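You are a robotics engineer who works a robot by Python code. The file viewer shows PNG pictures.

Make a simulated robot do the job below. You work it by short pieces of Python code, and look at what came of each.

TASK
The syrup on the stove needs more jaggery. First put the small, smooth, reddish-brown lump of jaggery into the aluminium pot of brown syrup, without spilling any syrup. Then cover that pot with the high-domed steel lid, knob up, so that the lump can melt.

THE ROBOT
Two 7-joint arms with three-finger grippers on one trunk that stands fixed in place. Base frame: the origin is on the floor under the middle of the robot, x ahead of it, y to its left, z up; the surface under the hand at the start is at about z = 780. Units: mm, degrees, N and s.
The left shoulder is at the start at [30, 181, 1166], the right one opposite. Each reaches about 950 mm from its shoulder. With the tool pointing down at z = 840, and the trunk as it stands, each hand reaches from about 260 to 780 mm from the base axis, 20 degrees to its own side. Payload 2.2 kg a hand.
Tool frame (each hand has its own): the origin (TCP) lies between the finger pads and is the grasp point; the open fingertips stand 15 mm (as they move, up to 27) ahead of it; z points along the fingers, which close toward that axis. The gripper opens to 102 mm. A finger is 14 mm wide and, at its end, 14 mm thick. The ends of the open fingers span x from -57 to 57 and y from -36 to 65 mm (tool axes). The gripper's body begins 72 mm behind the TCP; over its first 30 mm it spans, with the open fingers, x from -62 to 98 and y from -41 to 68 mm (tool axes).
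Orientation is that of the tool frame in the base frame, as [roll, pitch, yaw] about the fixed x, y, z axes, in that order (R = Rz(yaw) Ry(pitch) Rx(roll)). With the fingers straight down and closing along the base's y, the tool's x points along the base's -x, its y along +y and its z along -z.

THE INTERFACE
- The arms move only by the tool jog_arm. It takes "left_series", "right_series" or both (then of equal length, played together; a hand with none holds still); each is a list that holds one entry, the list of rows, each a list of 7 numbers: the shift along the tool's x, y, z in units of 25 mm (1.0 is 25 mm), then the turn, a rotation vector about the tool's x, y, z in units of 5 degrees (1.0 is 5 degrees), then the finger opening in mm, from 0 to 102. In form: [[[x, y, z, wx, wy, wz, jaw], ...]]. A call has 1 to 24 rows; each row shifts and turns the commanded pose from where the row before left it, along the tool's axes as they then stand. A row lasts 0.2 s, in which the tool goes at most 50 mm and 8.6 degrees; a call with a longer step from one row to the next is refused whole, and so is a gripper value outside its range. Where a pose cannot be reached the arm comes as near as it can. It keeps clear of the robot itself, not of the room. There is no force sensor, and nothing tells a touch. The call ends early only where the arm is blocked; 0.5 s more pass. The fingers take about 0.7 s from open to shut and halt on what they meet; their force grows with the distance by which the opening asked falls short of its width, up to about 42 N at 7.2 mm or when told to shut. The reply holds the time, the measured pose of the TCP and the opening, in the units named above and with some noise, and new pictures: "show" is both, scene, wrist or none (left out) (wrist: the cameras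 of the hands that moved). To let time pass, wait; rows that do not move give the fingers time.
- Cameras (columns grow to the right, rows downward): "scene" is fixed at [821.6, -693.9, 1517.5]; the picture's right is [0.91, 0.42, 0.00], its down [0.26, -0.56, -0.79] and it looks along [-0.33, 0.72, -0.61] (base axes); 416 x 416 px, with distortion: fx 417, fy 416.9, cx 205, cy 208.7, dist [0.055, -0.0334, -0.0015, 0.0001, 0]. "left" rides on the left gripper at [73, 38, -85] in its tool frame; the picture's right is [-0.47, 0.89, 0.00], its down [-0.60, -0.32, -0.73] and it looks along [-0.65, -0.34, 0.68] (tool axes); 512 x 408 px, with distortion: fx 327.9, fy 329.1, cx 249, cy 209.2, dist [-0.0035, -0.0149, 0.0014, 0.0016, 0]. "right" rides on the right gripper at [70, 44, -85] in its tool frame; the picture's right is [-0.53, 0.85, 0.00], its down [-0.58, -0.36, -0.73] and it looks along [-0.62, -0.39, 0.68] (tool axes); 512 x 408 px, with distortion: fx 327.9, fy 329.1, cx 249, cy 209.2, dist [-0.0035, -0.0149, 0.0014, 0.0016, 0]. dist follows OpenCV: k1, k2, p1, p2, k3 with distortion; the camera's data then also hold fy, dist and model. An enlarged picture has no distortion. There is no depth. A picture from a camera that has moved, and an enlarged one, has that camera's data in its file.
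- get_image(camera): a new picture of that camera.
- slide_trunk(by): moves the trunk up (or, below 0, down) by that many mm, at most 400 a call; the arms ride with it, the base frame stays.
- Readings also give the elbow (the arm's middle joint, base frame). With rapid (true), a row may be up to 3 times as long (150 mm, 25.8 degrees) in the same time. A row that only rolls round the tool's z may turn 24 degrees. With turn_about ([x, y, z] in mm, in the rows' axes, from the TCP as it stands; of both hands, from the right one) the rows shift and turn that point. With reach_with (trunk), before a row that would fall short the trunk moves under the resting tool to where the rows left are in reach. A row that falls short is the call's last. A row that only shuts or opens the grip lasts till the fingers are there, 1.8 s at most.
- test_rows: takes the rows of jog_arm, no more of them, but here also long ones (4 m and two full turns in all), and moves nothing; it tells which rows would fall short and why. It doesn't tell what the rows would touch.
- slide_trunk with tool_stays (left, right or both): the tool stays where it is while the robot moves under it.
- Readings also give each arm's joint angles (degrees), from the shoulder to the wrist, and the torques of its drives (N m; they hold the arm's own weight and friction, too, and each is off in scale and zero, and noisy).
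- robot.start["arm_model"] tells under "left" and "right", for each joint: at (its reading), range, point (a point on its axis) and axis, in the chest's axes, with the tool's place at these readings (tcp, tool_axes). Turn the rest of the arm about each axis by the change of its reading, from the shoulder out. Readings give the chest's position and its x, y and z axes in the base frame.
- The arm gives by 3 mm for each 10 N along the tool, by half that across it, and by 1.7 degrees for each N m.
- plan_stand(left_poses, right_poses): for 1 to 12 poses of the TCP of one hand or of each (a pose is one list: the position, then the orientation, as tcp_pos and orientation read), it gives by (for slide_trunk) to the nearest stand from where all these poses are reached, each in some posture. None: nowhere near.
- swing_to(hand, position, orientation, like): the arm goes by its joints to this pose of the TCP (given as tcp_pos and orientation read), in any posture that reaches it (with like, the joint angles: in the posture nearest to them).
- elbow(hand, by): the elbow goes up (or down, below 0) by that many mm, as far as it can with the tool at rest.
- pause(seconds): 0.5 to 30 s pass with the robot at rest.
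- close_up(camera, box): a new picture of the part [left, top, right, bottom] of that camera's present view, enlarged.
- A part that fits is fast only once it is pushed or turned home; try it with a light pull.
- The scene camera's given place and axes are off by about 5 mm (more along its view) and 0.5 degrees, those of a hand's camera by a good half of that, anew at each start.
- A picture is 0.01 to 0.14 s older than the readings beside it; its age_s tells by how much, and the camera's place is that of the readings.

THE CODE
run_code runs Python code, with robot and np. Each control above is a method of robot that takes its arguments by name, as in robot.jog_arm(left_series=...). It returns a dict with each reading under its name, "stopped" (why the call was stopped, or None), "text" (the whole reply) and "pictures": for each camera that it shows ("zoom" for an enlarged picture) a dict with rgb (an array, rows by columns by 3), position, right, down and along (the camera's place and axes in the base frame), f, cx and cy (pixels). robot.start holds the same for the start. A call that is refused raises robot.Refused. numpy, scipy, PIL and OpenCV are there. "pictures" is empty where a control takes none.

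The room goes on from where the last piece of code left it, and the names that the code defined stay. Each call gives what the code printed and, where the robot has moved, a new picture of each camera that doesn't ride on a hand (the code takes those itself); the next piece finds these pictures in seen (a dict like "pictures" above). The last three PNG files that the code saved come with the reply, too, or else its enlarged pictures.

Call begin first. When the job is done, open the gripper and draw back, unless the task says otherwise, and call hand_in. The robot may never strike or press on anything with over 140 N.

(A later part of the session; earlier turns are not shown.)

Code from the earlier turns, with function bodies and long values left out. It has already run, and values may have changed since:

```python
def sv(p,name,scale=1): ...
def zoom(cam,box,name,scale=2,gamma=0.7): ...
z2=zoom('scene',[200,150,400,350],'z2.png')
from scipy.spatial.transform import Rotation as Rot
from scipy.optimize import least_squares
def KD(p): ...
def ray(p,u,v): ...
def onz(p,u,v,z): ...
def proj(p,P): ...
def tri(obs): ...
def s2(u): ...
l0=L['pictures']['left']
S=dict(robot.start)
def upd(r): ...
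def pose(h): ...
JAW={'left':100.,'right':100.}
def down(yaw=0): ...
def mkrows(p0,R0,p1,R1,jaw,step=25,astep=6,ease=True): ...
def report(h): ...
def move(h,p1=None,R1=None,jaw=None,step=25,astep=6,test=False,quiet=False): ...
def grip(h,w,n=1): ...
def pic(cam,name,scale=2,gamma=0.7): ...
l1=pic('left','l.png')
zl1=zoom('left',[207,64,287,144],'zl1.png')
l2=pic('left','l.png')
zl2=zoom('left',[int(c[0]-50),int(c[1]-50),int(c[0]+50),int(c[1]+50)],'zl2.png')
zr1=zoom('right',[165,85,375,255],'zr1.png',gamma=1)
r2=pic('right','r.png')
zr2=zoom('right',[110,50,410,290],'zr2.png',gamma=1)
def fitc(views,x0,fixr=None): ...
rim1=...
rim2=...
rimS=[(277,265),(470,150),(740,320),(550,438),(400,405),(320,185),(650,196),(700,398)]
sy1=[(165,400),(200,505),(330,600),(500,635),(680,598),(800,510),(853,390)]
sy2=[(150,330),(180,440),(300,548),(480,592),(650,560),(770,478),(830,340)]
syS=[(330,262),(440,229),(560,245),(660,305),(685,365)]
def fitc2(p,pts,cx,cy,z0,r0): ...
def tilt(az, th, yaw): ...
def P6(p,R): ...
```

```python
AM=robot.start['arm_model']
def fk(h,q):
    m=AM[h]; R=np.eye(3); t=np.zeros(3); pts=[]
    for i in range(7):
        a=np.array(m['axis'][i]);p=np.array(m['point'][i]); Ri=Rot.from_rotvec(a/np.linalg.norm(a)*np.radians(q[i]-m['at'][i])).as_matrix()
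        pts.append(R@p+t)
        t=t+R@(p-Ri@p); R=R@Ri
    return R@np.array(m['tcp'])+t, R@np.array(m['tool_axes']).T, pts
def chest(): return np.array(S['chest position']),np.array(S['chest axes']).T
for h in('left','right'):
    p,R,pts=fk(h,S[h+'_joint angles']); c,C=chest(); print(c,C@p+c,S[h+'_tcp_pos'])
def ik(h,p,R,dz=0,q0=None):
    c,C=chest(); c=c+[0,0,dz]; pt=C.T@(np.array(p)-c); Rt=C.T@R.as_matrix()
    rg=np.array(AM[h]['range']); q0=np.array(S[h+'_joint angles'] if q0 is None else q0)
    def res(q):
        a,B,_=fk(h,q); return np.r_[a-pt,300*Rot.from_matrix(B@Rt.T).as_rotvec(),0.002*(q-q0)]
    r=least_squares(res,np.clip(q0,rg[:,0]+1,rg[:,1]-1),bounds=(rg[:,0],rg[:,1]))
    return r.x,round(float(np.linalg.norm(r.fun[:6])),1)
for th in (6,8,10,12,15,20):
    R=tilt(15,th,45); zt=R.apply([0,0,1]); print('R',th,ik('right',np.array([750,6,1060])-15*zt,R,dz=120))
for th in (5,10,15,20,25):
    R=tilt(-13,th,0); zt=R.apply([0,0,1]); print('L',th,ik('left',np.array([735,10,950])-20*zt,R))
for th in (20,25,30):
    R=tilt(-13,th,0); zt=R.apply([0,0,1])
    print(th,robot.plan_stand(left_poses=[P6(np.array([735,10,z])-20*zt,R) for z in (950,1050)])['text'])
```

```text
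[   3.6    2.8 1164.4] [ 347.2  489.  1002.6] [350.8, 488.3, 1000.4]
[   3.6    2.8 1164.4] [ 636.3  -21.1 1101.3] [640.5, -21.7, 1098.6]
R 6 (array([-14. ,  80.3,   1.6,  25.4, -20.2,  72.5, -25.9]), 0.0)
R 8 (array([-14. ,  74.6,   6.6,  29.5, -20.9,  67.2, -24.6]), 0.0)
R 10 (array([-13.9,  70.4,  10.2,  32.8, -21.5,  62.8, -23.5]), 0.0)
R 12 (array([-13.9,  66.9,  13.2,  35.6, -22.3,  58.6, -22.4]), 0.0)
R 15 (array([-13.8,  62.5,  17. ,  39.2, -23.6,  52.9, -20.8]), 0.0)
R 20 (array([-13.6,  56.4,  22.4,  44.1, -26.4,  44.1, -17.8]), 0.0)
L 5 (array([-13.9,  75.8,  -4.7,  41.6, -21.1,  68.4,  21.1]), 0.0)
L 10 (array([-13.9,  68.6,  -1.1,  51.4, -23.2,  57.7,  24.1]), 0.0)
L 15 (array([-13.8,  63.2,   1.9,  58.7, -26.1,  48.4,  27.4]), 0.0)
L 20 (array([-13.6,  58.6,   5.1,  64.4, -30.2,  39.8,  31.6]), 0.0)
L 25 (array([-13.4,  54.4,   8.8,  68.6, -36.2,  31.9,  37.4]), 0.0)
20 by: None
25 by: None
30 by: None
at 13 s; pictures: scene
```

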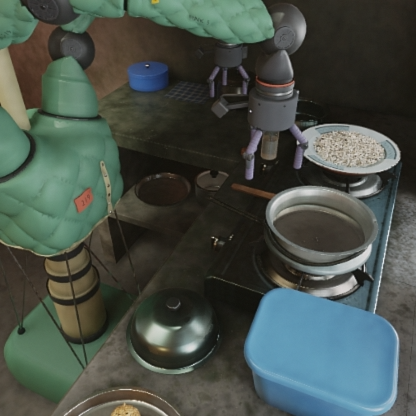

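```python
move('right',[450,-250,1100],down(45))
move('right',[420,-260,1000],down(45))
r3=pic('right','r.png')
c=proj(r3,[537,-233,820])[0];print(c)
zr3=zoom('right',[int(c[0]-140),max(0,int(c[1]-125)),int(c[0]+140),max(0,int(c[1]-125))+224],'zr3.png',gamma=0.7)
for th in (5,10,15,20):
    R=tilt(-13,th,0); zt=R.apply([0,0,1])
    print(th,robot.plan_stand(left_poses=[P6(np.array([735,10,z])-20*zt,R) for z in (950,1050)])['text'])
```

```text
right [ 448.2 -249.6 1098.6] [179.6, 0.3, -135.0] grip 99.7 q [1.4, -3.4, 30.1, 96.8, -23.2, 58.2, -33.6] elb [136.7, -299.5, 1484.7] stopped None
right [ 421.7 -260.6 1001.7] [-179.9, 0.0, -135.2] grip 99.7 q [7.7, -2.7, 37.8, 102.5, -29.7, 43.4, -30.5] elb [158.2, -305.5, 1458.7] stopped None
[252.2 153.3]
5 by: None
10 by: 100.0
15 by: 0.0
20 by: 0.0
at 18 s; pictures: scene, r.png, zr3.png
```

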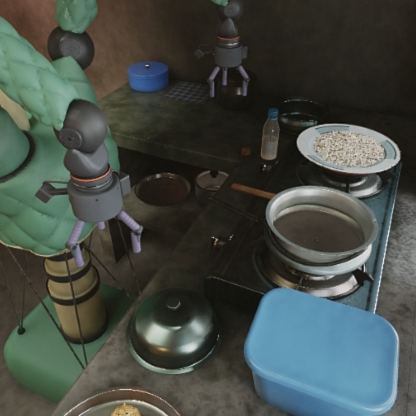

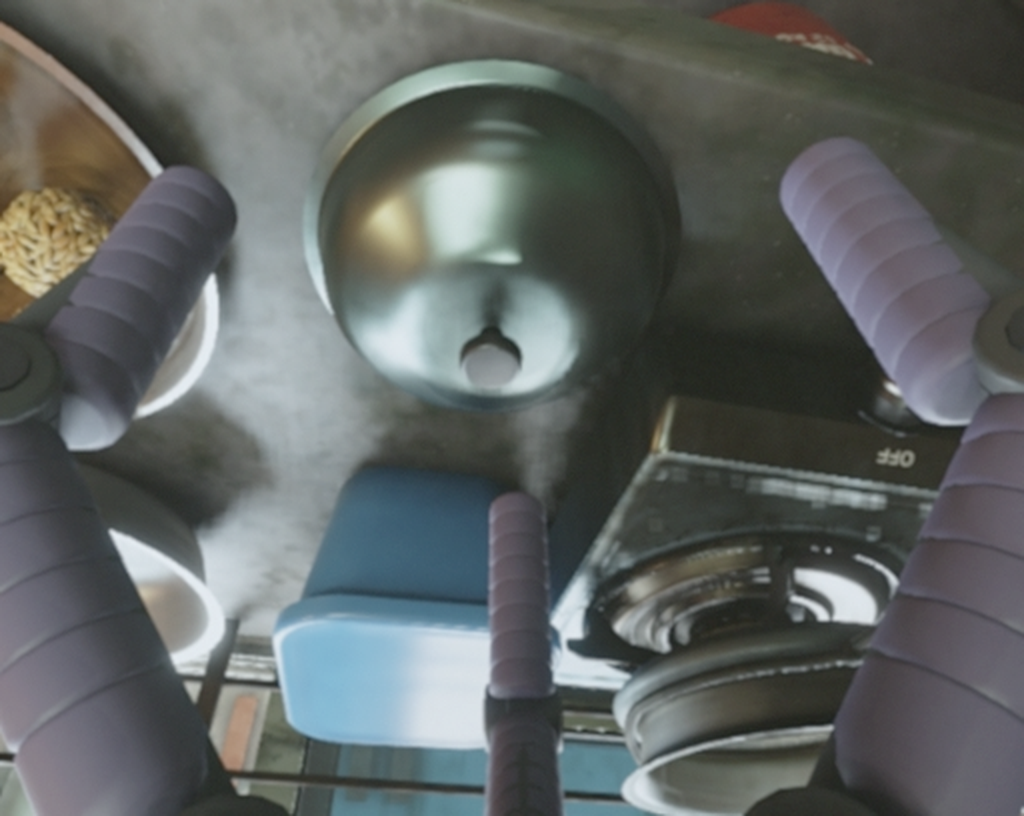

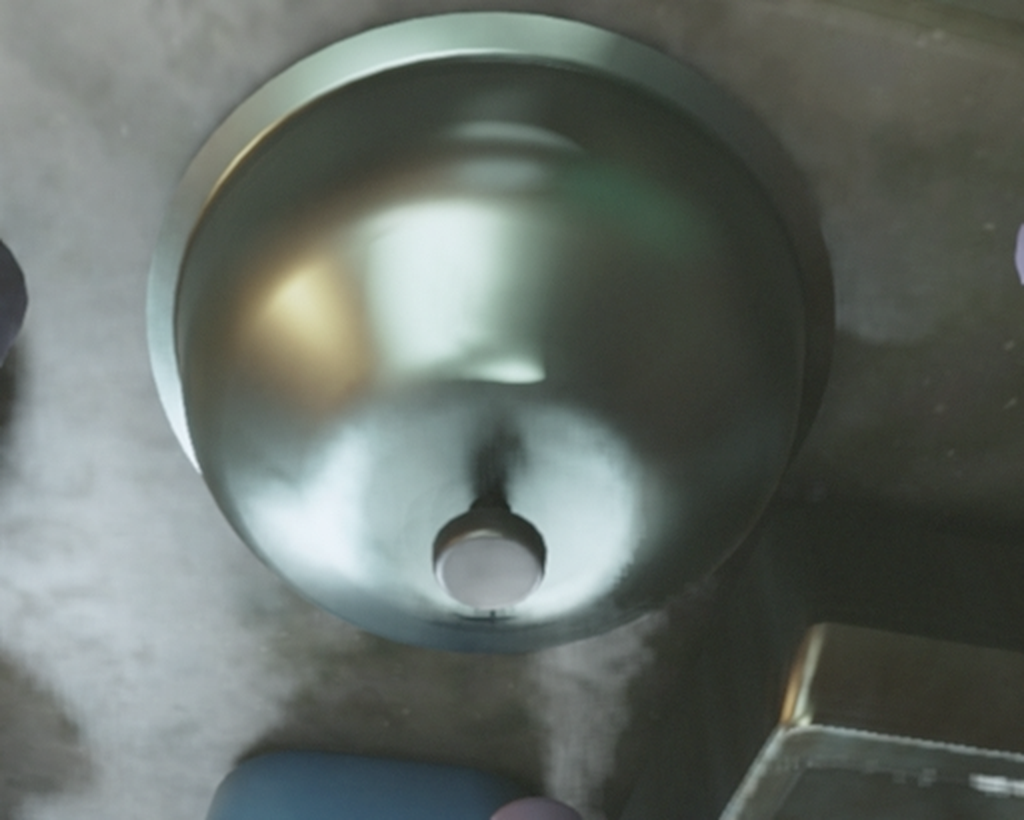

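```python
move('left',[370,488,950],down(100),jaw=55,astep=7)
move('left',[400,485,860],down(100),step=20)
l3=pic('left','l.png')
c=proj(l3,[426,490.5,792])[0];print(c)
zl3=zoom('left',[int(c[0]-75),int(c[1]-60),int(c[0]+75),int(c[1]+60)],'zl3.png')
zs=zoom('scene',[190,50,320,180],'zs.png')
```

```text
left [369.7 488.5 948.8] [179.8, -0.1, -79.9] grip 52.5 q [40.2, 13.2, 15.7, 105.1, -26.6, 35.9, 80.2] elb [156.8, 395.7, 1441.4] stopped None
left [399.5 485.1 859.9] [179.9, -0.1, -80.0] grip 52.5 q [40.3, 24.8, 19.9, 96.7, -32.1, 29.3, 86.6] elb [208.5, 417.6, 1375.3] stopped None
[208.6 121.4]
at 23 s; pictures: scene, l.png, zl3.png, zs.png
```

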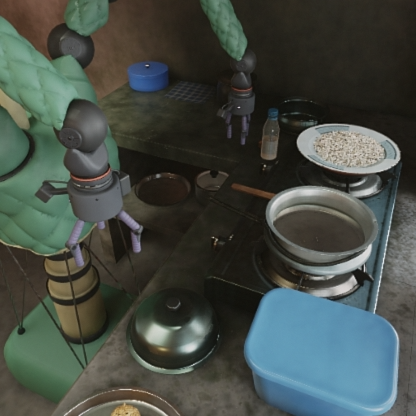

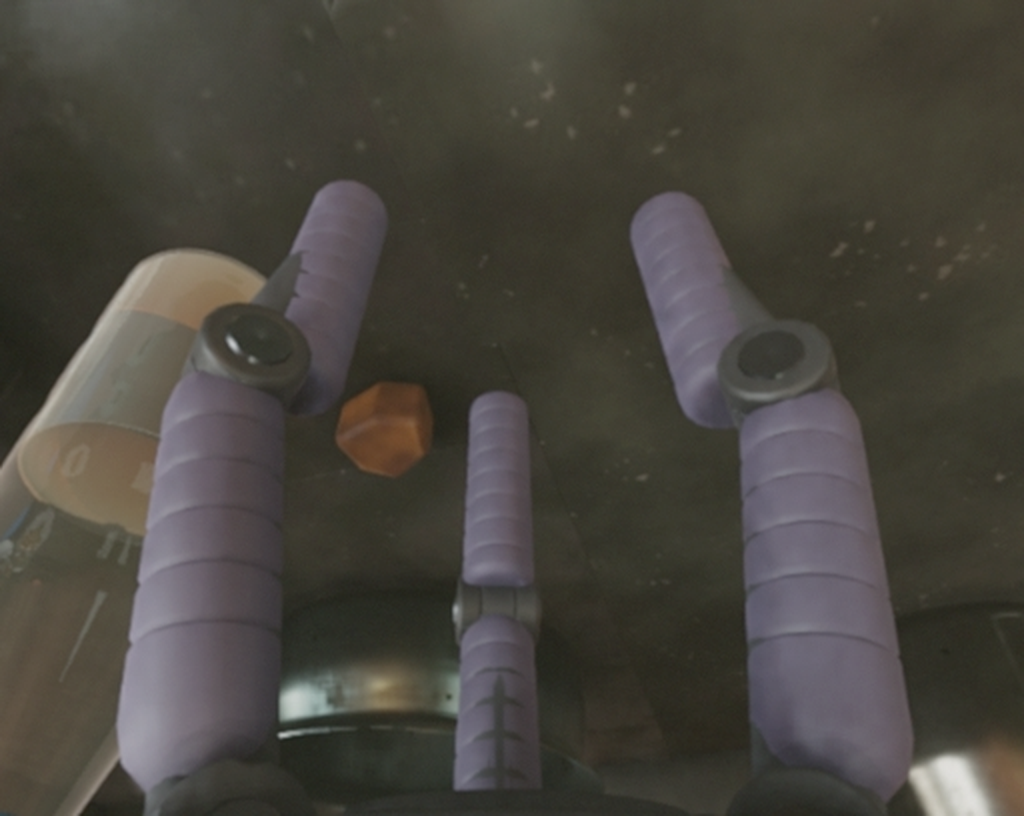

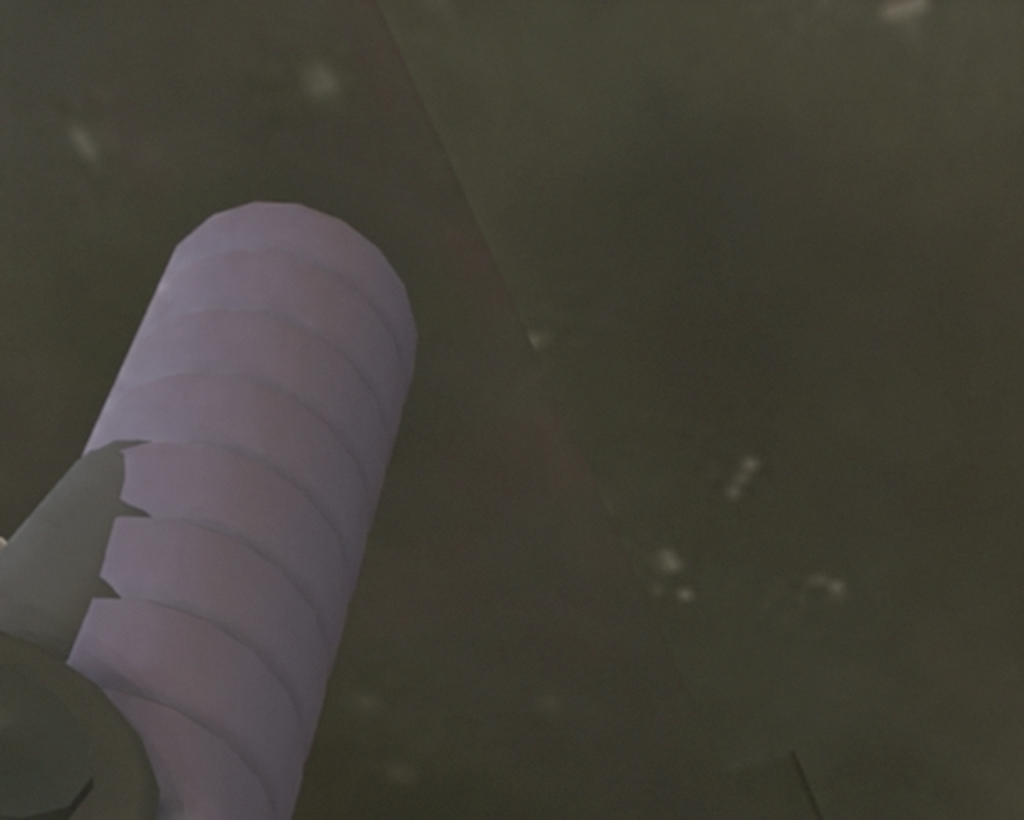

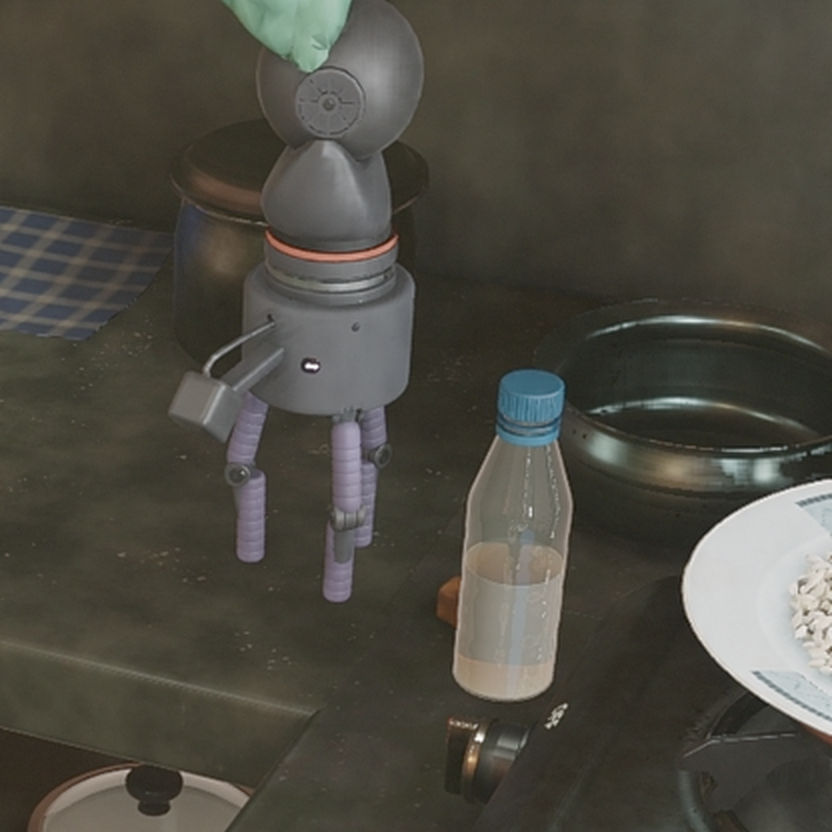

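```python
print(onz(l3,s2(385),s2(430),792))
za=zoom('left',[140,170,250,258],'za.png')
upd(robot.pause(seconds=2))
zb=zoom('left',[140,170,250,258],'zb.png')
print(np.abs(za['rgb'].astype(float)-zb['rgb']).mean())
```

```text
[465.7 555.4 792. ]
1.5772389481707316
at 25 s; pictures: scene, za.png, zb.png
```

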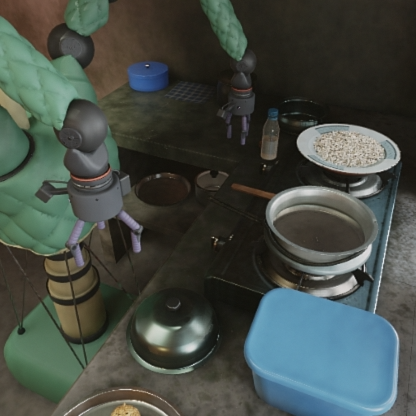

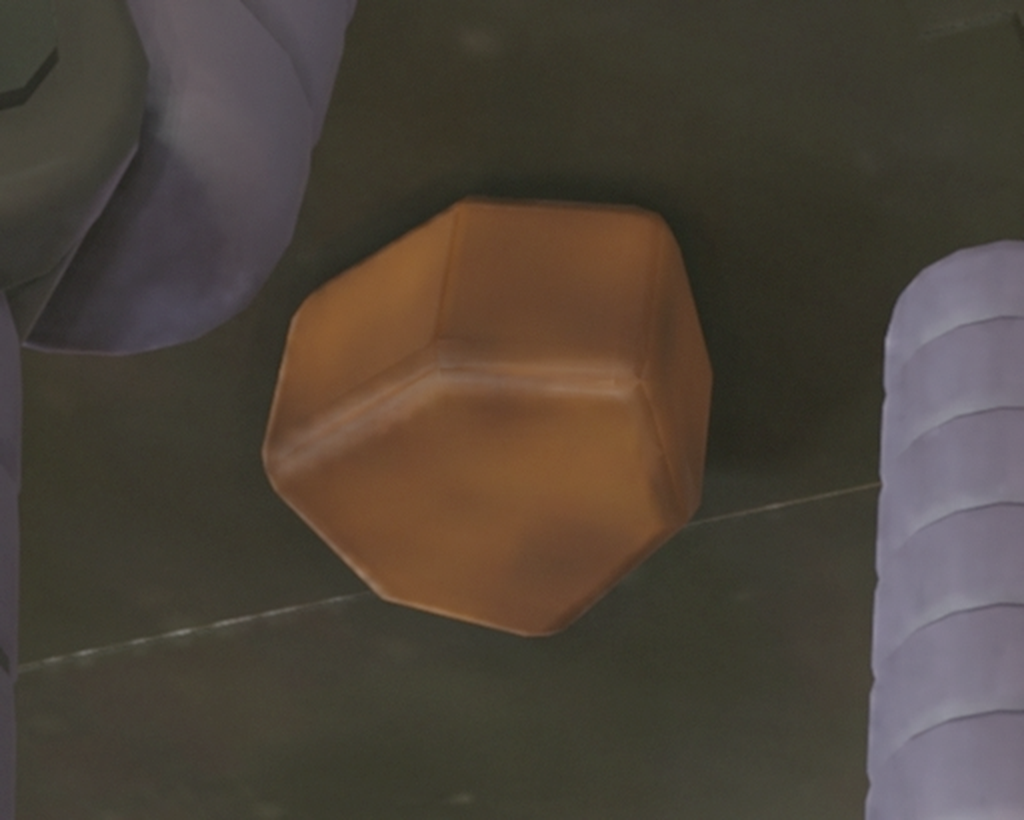

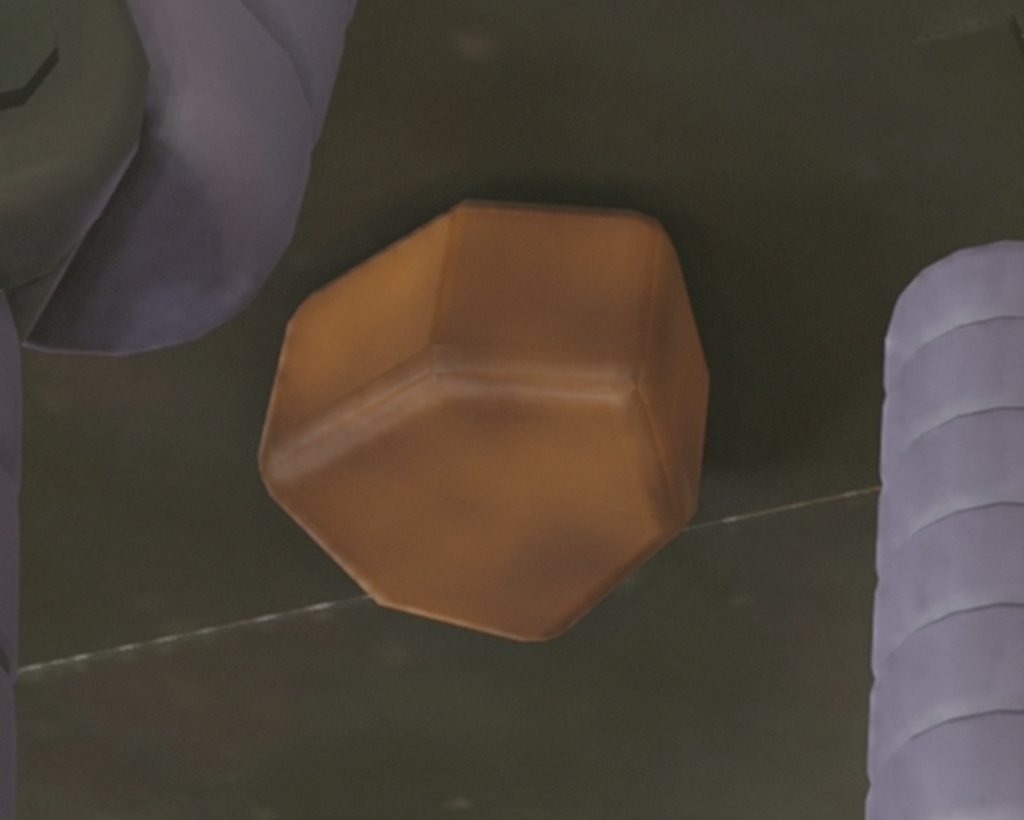

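```python
top={'G':(435,378),'B':(637,385),'A':(692,520),'D':(545,640),'E':(380,602),'F':(262,472)}
T={k:onz(zb,s2(u),s2(v),800.5) for k,(u,v) in top.items()}
ks=list(T)
for i,k in enumerate(ks):
    a=T[k];b=T[ks[(i+1)%6]];e=b-a
    print(k,a,'normal',round(np.degrees(np.arctan2(e[0],-e[1]))%360),'len',round(np.linalg.norm(e),1))
print('ctr',np.mean(list(T.values()),0))
print('bot G',onz(zb,s2(463),s2(200),780),'bot B',onz(zb,s2(652),s2(212),780))
for u,v in[(188,249),(150,257),(232,258),(262,275)]: print('bottle base',onz(l3,s2(u),s2(v),782))
# bottle's tangent rays (vertical planes)
def azr(p,u,v):
    o,d=ray(p,s2(u),s2(v)); return o[:2],np.degrees(np.arctan2(d[1],d[0])), d
for p,u,v in[(l2,458,470),(l2,576,470),(l2,449,640),(l2,591,640),(l1,469,330),(l1,557,330),(l3,100,322),(l3,30,428)]: print(azr(p,u,v))
```

```text
G [462.9 543.3 800.5] normal 249 len 14.0
B [449.8 548.3 800.5] normal 173 len 14.9
A [451.7 563.  800.5] normal 121 len 18.9
D [467.9 572.8 800.5] normal 51 len 12.9
E [477.8 564.7 800.5] normal 5 len 16.2
F [479.2 548.5 800.5] normal 288 len 17.1
ctr [464.9 556.8 800.5]
bot G [464.5 545.4 780. ] bot B [451.5 550.9 780. ]
bottle base [492.7 477.4 782. ]
bottle base [505.  476.2 782. ]
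bottle base [482.4 483.9 782. ]
bottle base [477.3 491.7 782. ]
(array([269.8, 487.2]), np.float64(-2.231241418989475), array([ 0.8, -0. , -0.6]))
(array([269.8, 487.2]), np.float64(10.816790702844726), array([ 0.8,  0.1, -0.6]))
(array([269.8, 487.2]), np.float64(-2.223426270291741), array([ 0.9, -0. , -0.4]))
(array([269.8, 487.2]), np.float64(10.610400675553764), array([ 0.9,  0.2, -0.4]))
(array([247.8, 486.3]), np.float64(-1.8023290679408261), array([ 0.6, -0. , -0.8]))
(array([247.8, 486.3]), np.float64(10.14601679273523), array([ 0.6,  0.1, -0.8]))
(array([376.2, 406. ]), np.float64(27.99963976286232), array([ 0.7,  0.3, -0.7]))
(array([376.2, 406. ]), np.float64(27.94703319365599), array([ 0.7,  0.4, -0.5]))
at 25 s; pictures: none, as the robot has not moved
```

```python
print(tri([(zl2,s2(821),s2(341)),(zl3,s2(685),s2(595)),(zl1,s2(808),s2(372))]),tri([(zl2,s2(876),s2(223)),(zl3,s2(836),s2(587)),(zl1,s2(855),s2(253))]))
print('steel pot edge',onz(l1,s2(757),s2(480),850),onz(l3,s2(400),s2(600),785))
Rg=tilt(307.5,11,35); zt=Rg.apply([0,0,1]); C=np.array([465.3,557,795.])
Pg=C-zt*21.5; print(Pg)
move('left',[415,565,885],Rg,jaw=55,step=20)
move('left',Pg-zt*45,Rg,step=15)
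l4=pic('left','l.png')
print(proj(l4,C))
zs=zoom('scene',[190,50,320,180],'zs.png')
```

```text
(array([424.8, 521.5, 778.8]), [1.2, 2.0, 0.9]) (array([411.4, 524.9, 778.8]), [1.2, 2.1, 1.0])
steel pot edge [572.3 663.  850. ] [517.1 681.6 785. ]
[462.8 560.3 816.1]
left [412.9 564.3 886. ] [-169.2, 0.7, -144.9] grip 52.5 q [49.1, 31.4, 9.0, 88.5, -3.8, 37.9, -12.5] elb [192.9, 450.0, 1366.4] stopped None
left [459.1 566.9 860.6] [-169.2, 0.4, -144.9] grip 52.5 q [46.4, 39.3, 7.7, 79.8, -4.6, 40.4, -9.3] elb [224.7, 456.7, 1331.0] stopped None
[[251.8  95.1]]
at 29 s; pictures: scene, l.png, zs.png
```

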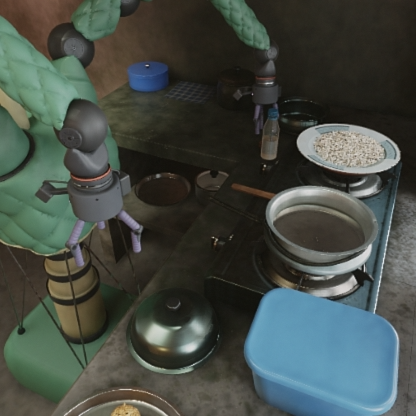

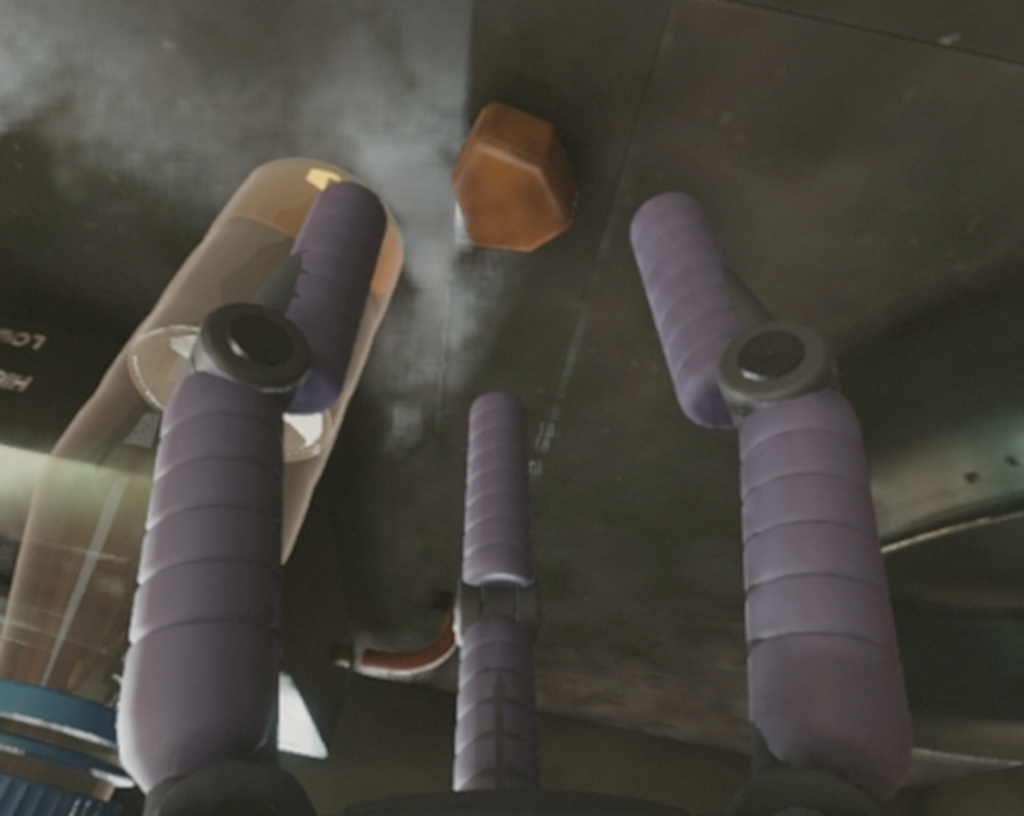

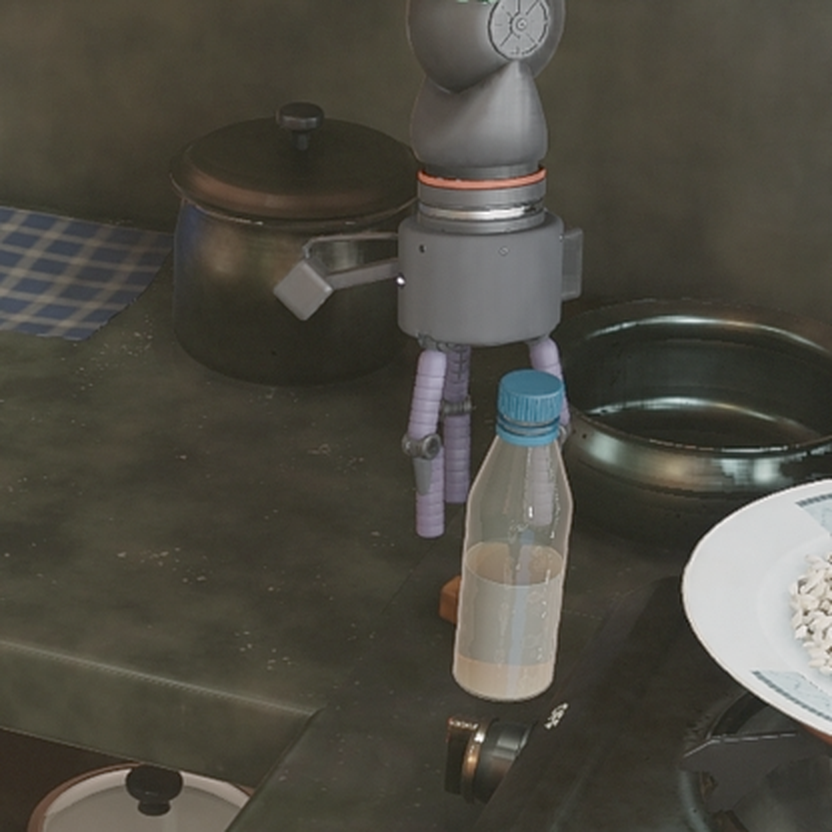

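```python
zl4=zoom('left',[200,40,320,136],'zl4.png')
```

```text
at 29 s; pictures: zl4.png
```

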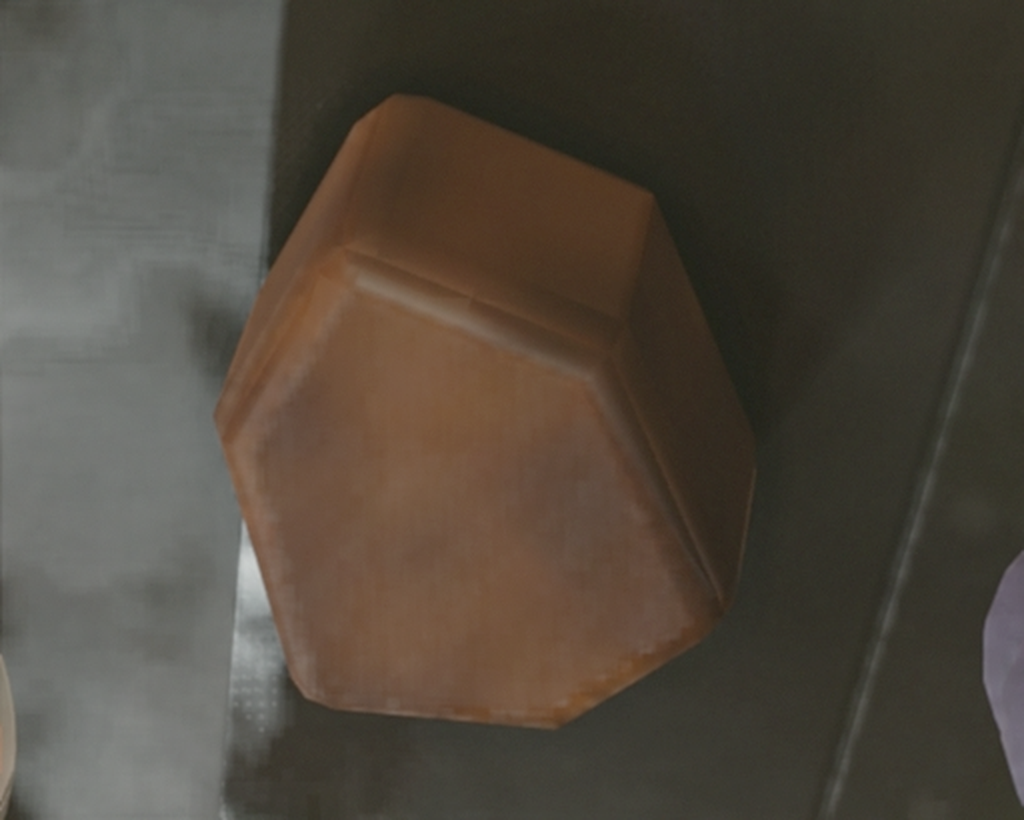

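```python
top4={'G':(220,430),'B':(345,262),'A':(605,362),'D':(722,620),'E':(558,728),'F':(310,700)}
T4={k:onz(zl4,s2(u),s2(v),800) for k,(u,v) in top4.items()}
for k in ks: print(k,T4[k],tri([(zl4,*map(s2,top4[k])),(zb,*map(s2,top[k]))]))
c4=np.mean(list(T4.values()),0);print(c4)
C=np.array([c4[0],c4[1],795.]); Pg=C-zt*21.5
if np.linalg.norm(C[:2]-[465.3,557])<6:
    move('left',Pg-zt*12,Rg,step=10)
    l5=pic('left','l.png')
    zs=zoom('scene',[230,90,310,170],'zs.png')
```

```text
G [462.1 544.5 800. ] (array([463.2, 544.3, 799.1]), [0.4, 0.4])
B [450.6 550.5 800. ] (array([451.1, 550.3, 798.5]), [0.3, 0.3])
A [453.2 565.1 800. ] (array([453.2, 565.1, 799. ]), [0.6, 0.6])
D [467.8 574.7 800. ] (array([468.9, 574.7, 798.7]), [0.1, 0.1])
E [477.8 566.5 800. ] (array([479. , 566.5, 798.7]), [0.1, 0.1])
F [479.5 551.2 800. ] (array([481., 551., 798.]), [0.1, 0.1])
[465.2 558.8 800. ]
left [460.1 562.6 827.5] [-169.2, 0.4, -144.9] grip 52.5 q [46.9, 42.5, 8.8, 78.2, -4.6, 37.7, -9.6] elb [235.9, 460.3, 1305.7] stopped None
at 31 s; pictures: scene, l.png, zs.png
```

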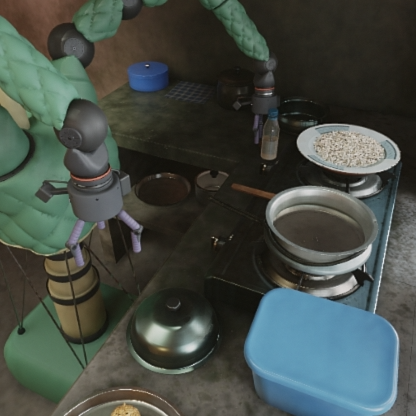

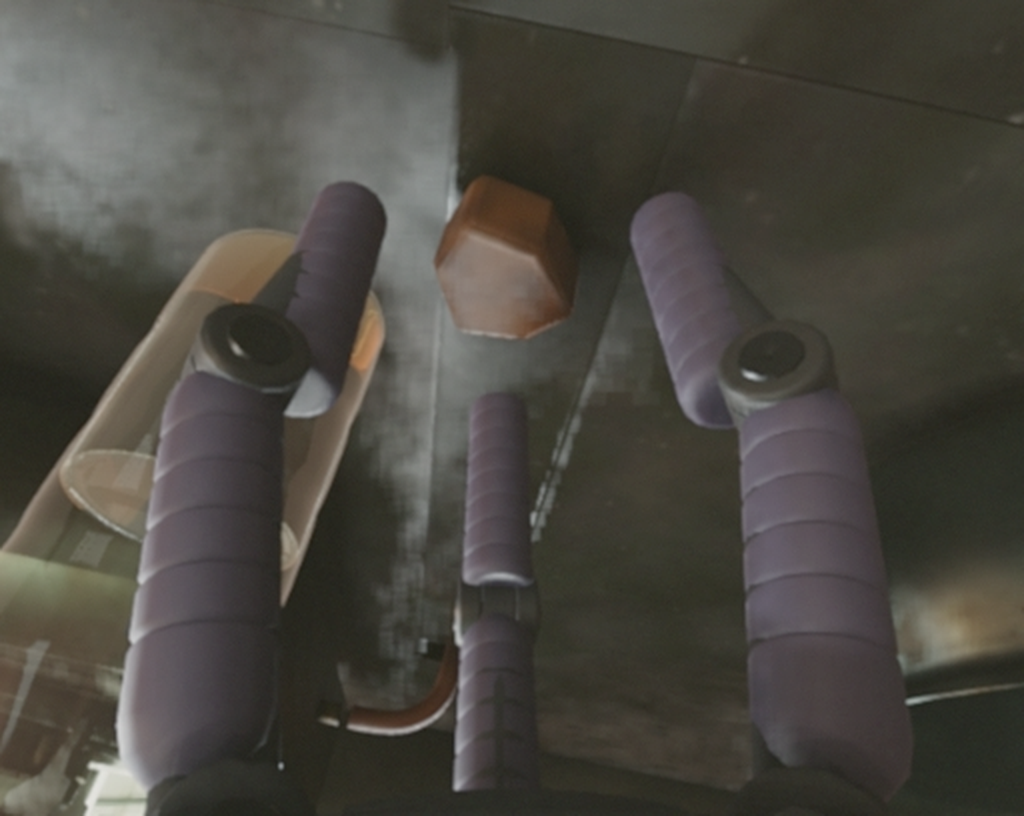

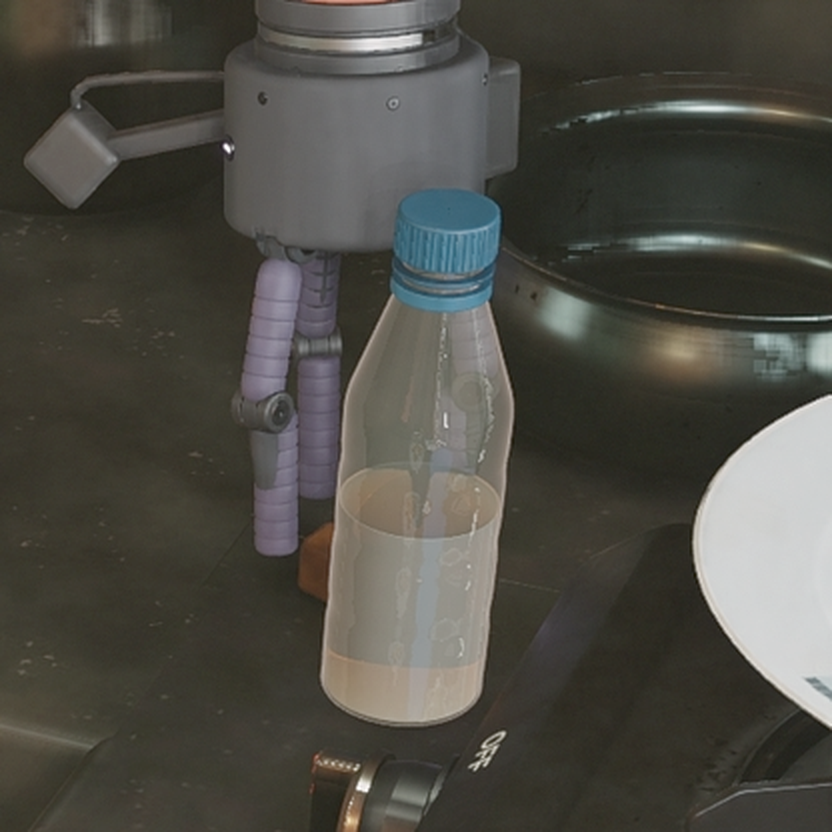

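```python
move('left',Pg+[0.5,0,-0.5],Rg,step=8)
JAW['left']=24
r=upd(robot.jog_arm(left_series=[[[0,0,0,0,0,0,w] for w in (44,36,31,27,24,24,24)]])); report('left')
l6=pic('left','l.png')
zs=zoom('scene',[230,90,310,170],'zs.png')
```

```text
left [463.9 563.3 816. ] [-168.7, 0.6, -145.2] grip 52.5 q [47.1, 44.2, 8.8, 76.7, -3.7, 37.4, -10.9] elb [237.3, 462.2, 1296.1] stopped None
left [463.7 563.5 815.8] [-168.7, 0.2, -145.2] grip 26.8 q [47.1, 44.4, 8.7, 76.4, -3.7, 37.9, -10.9] elb [237.9, 468.7, 1297.1] stopped None
at 34 s; pictures: scene, l.png, zs.png
```

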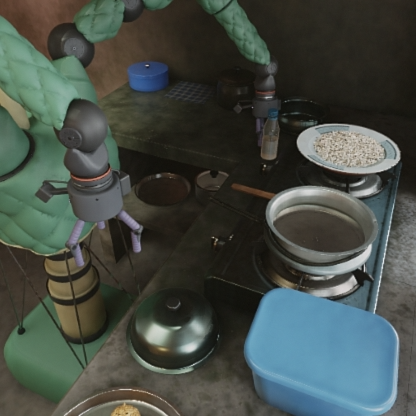

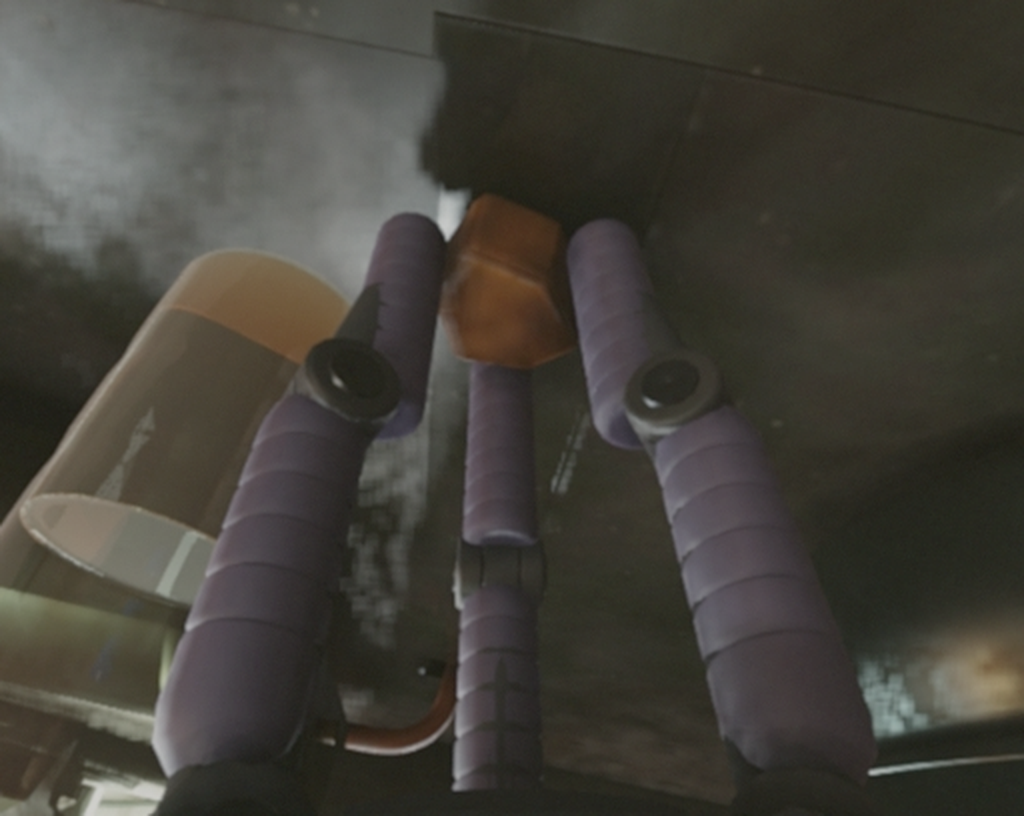

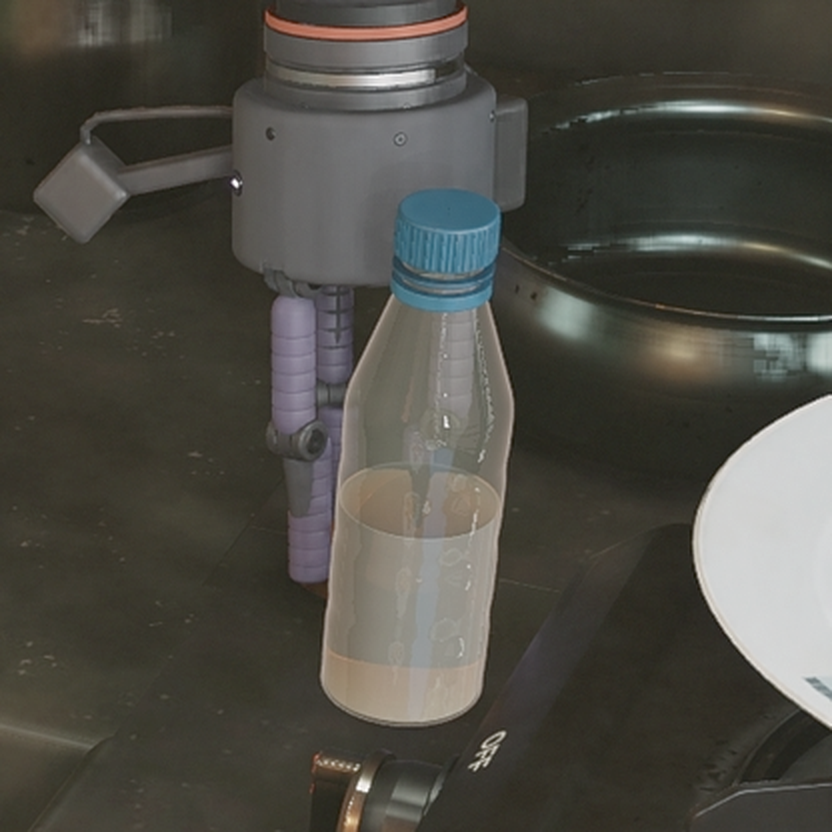

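```python
p,R=pose('left')
move('left',p-zt*50,Rg,step=12)
l7=pic('left','l.png')
move('left',[425,580,960],Rg,step=20)
zs=zoom('scene',[200,40,320,160],'zs.png')
zl7=zoom('left',[190,80,320,184],'zl7.png')
```

```text
left [458.9 569.8 863.4] [-169.0, 0.7, -145.2] grip 26.8 q [46.8, 38.9, 8.1, 79.4, -4.0, 40.6, -10.6] elb [222.1, 457.1, 1330.0] stopped None
left [423.7 579.9 961.7] [-169.0, 0.8, -144.7] grip 26.8 q [47.6, 27.1, 6.4, 85.6, -3.3, 47.8, -11.7] elb [178.6, 439.6, 1398.0] stopped None
at 38 s; pictures: scene, l.png, zs.png, zl7.png
```

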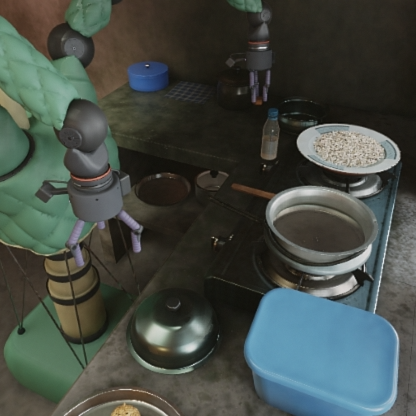

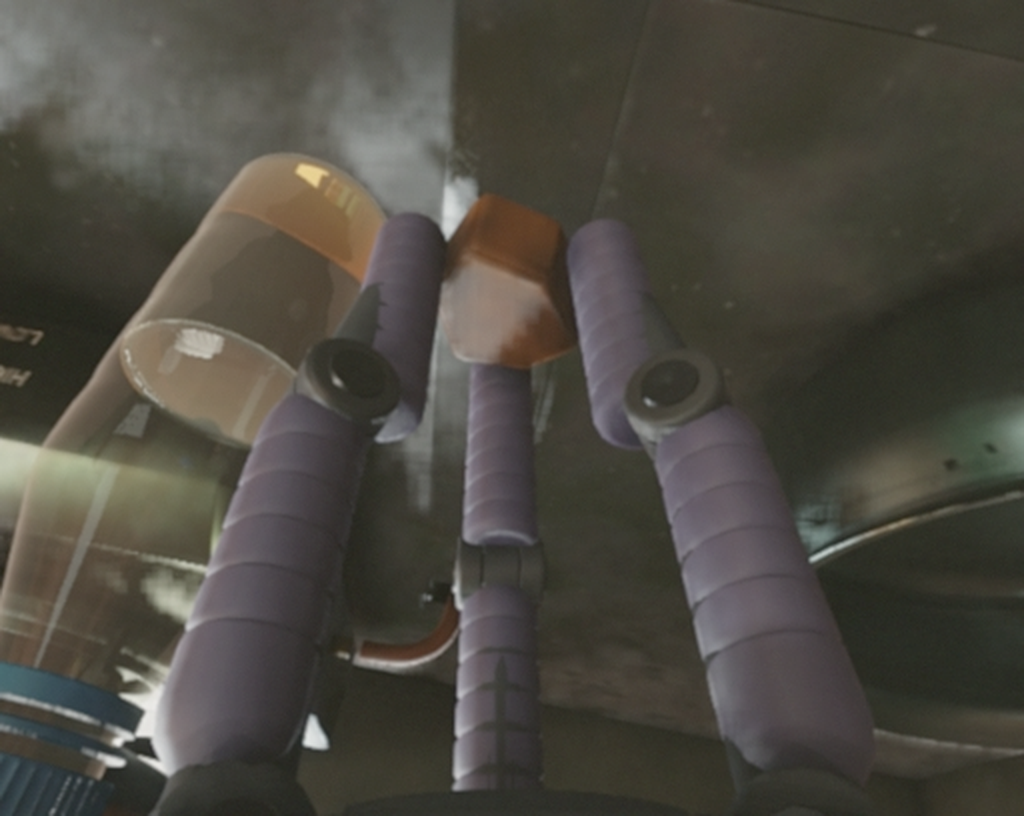

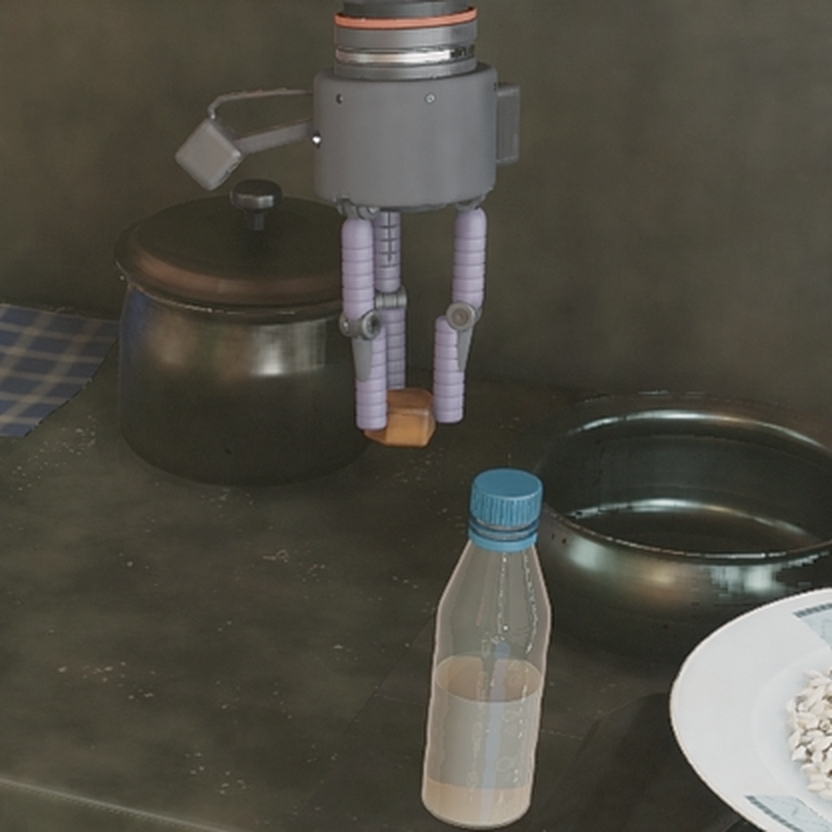

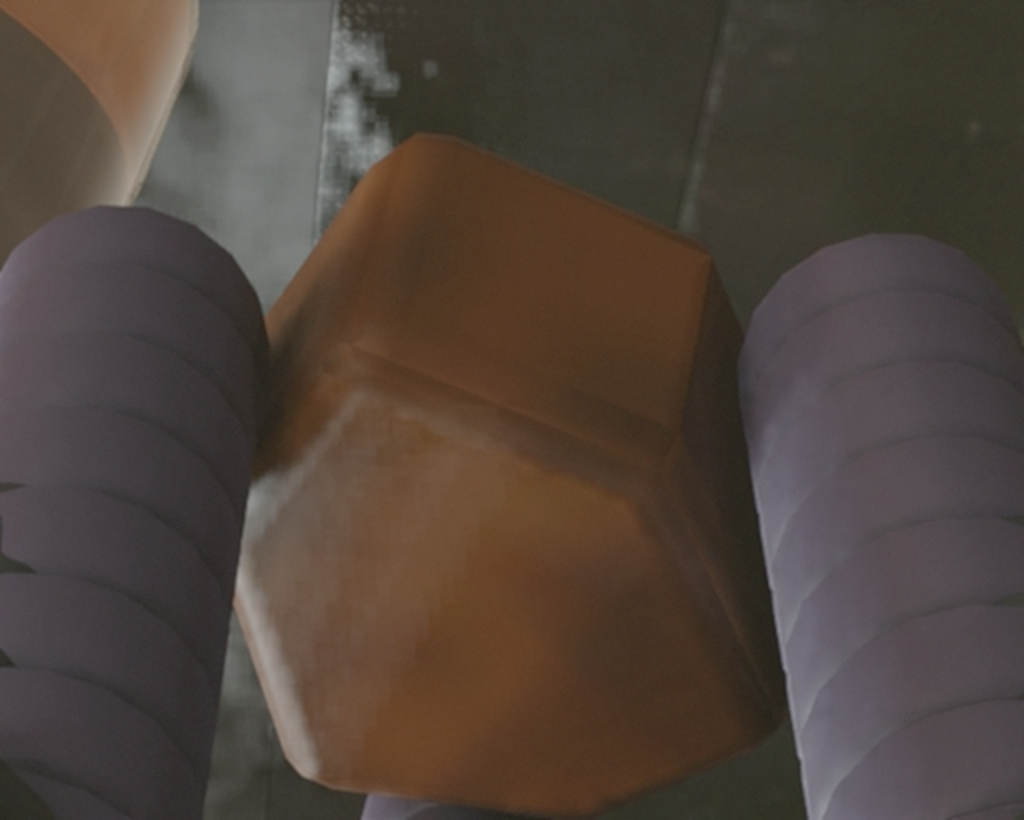

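```python
move('left',[425,570,1070],Rg,step=25)
Rp=tilt(-13,14,15); ztp=Rp.apply([0,0,1])
move('left',[540,220,1070],Rp,step=30)
move('left',[690,25,1050],Rp,step=25)
l8=pic('left','l.png')
zs=zoom('scene',[240,100,400,260],'zs.png')
```

```text
left [ 423.7  570.9 1068.4] [-169.2, 0.3, -144.6] grip 26.8 q [44.0, 19.3, 2.9, 86.0, -4.0, 59.2, -8.2] elb [153.3, 406.3, 1445.1] stopped None
left [ 538.2  218.4 1071.5] [-172.8, 12.2, -164.4] grip 26.8 q [0.6, 12.5, 15.8, 101.7, -25.9, 38.4, 30.7] elb [193.7, 295.3, 1477.3] stopped None
left [ 691.6   24.3 1047. ] [-173.6, 12.6, -164.5] grip 26.8 q [-15.9, 46.6, 10.3, 65.2, -25.8, 51.5, 43.3] elb [330.2, 168.5, 1384.0] stopped None
at 47 s; pictures: scene, l.png, zs.png
```

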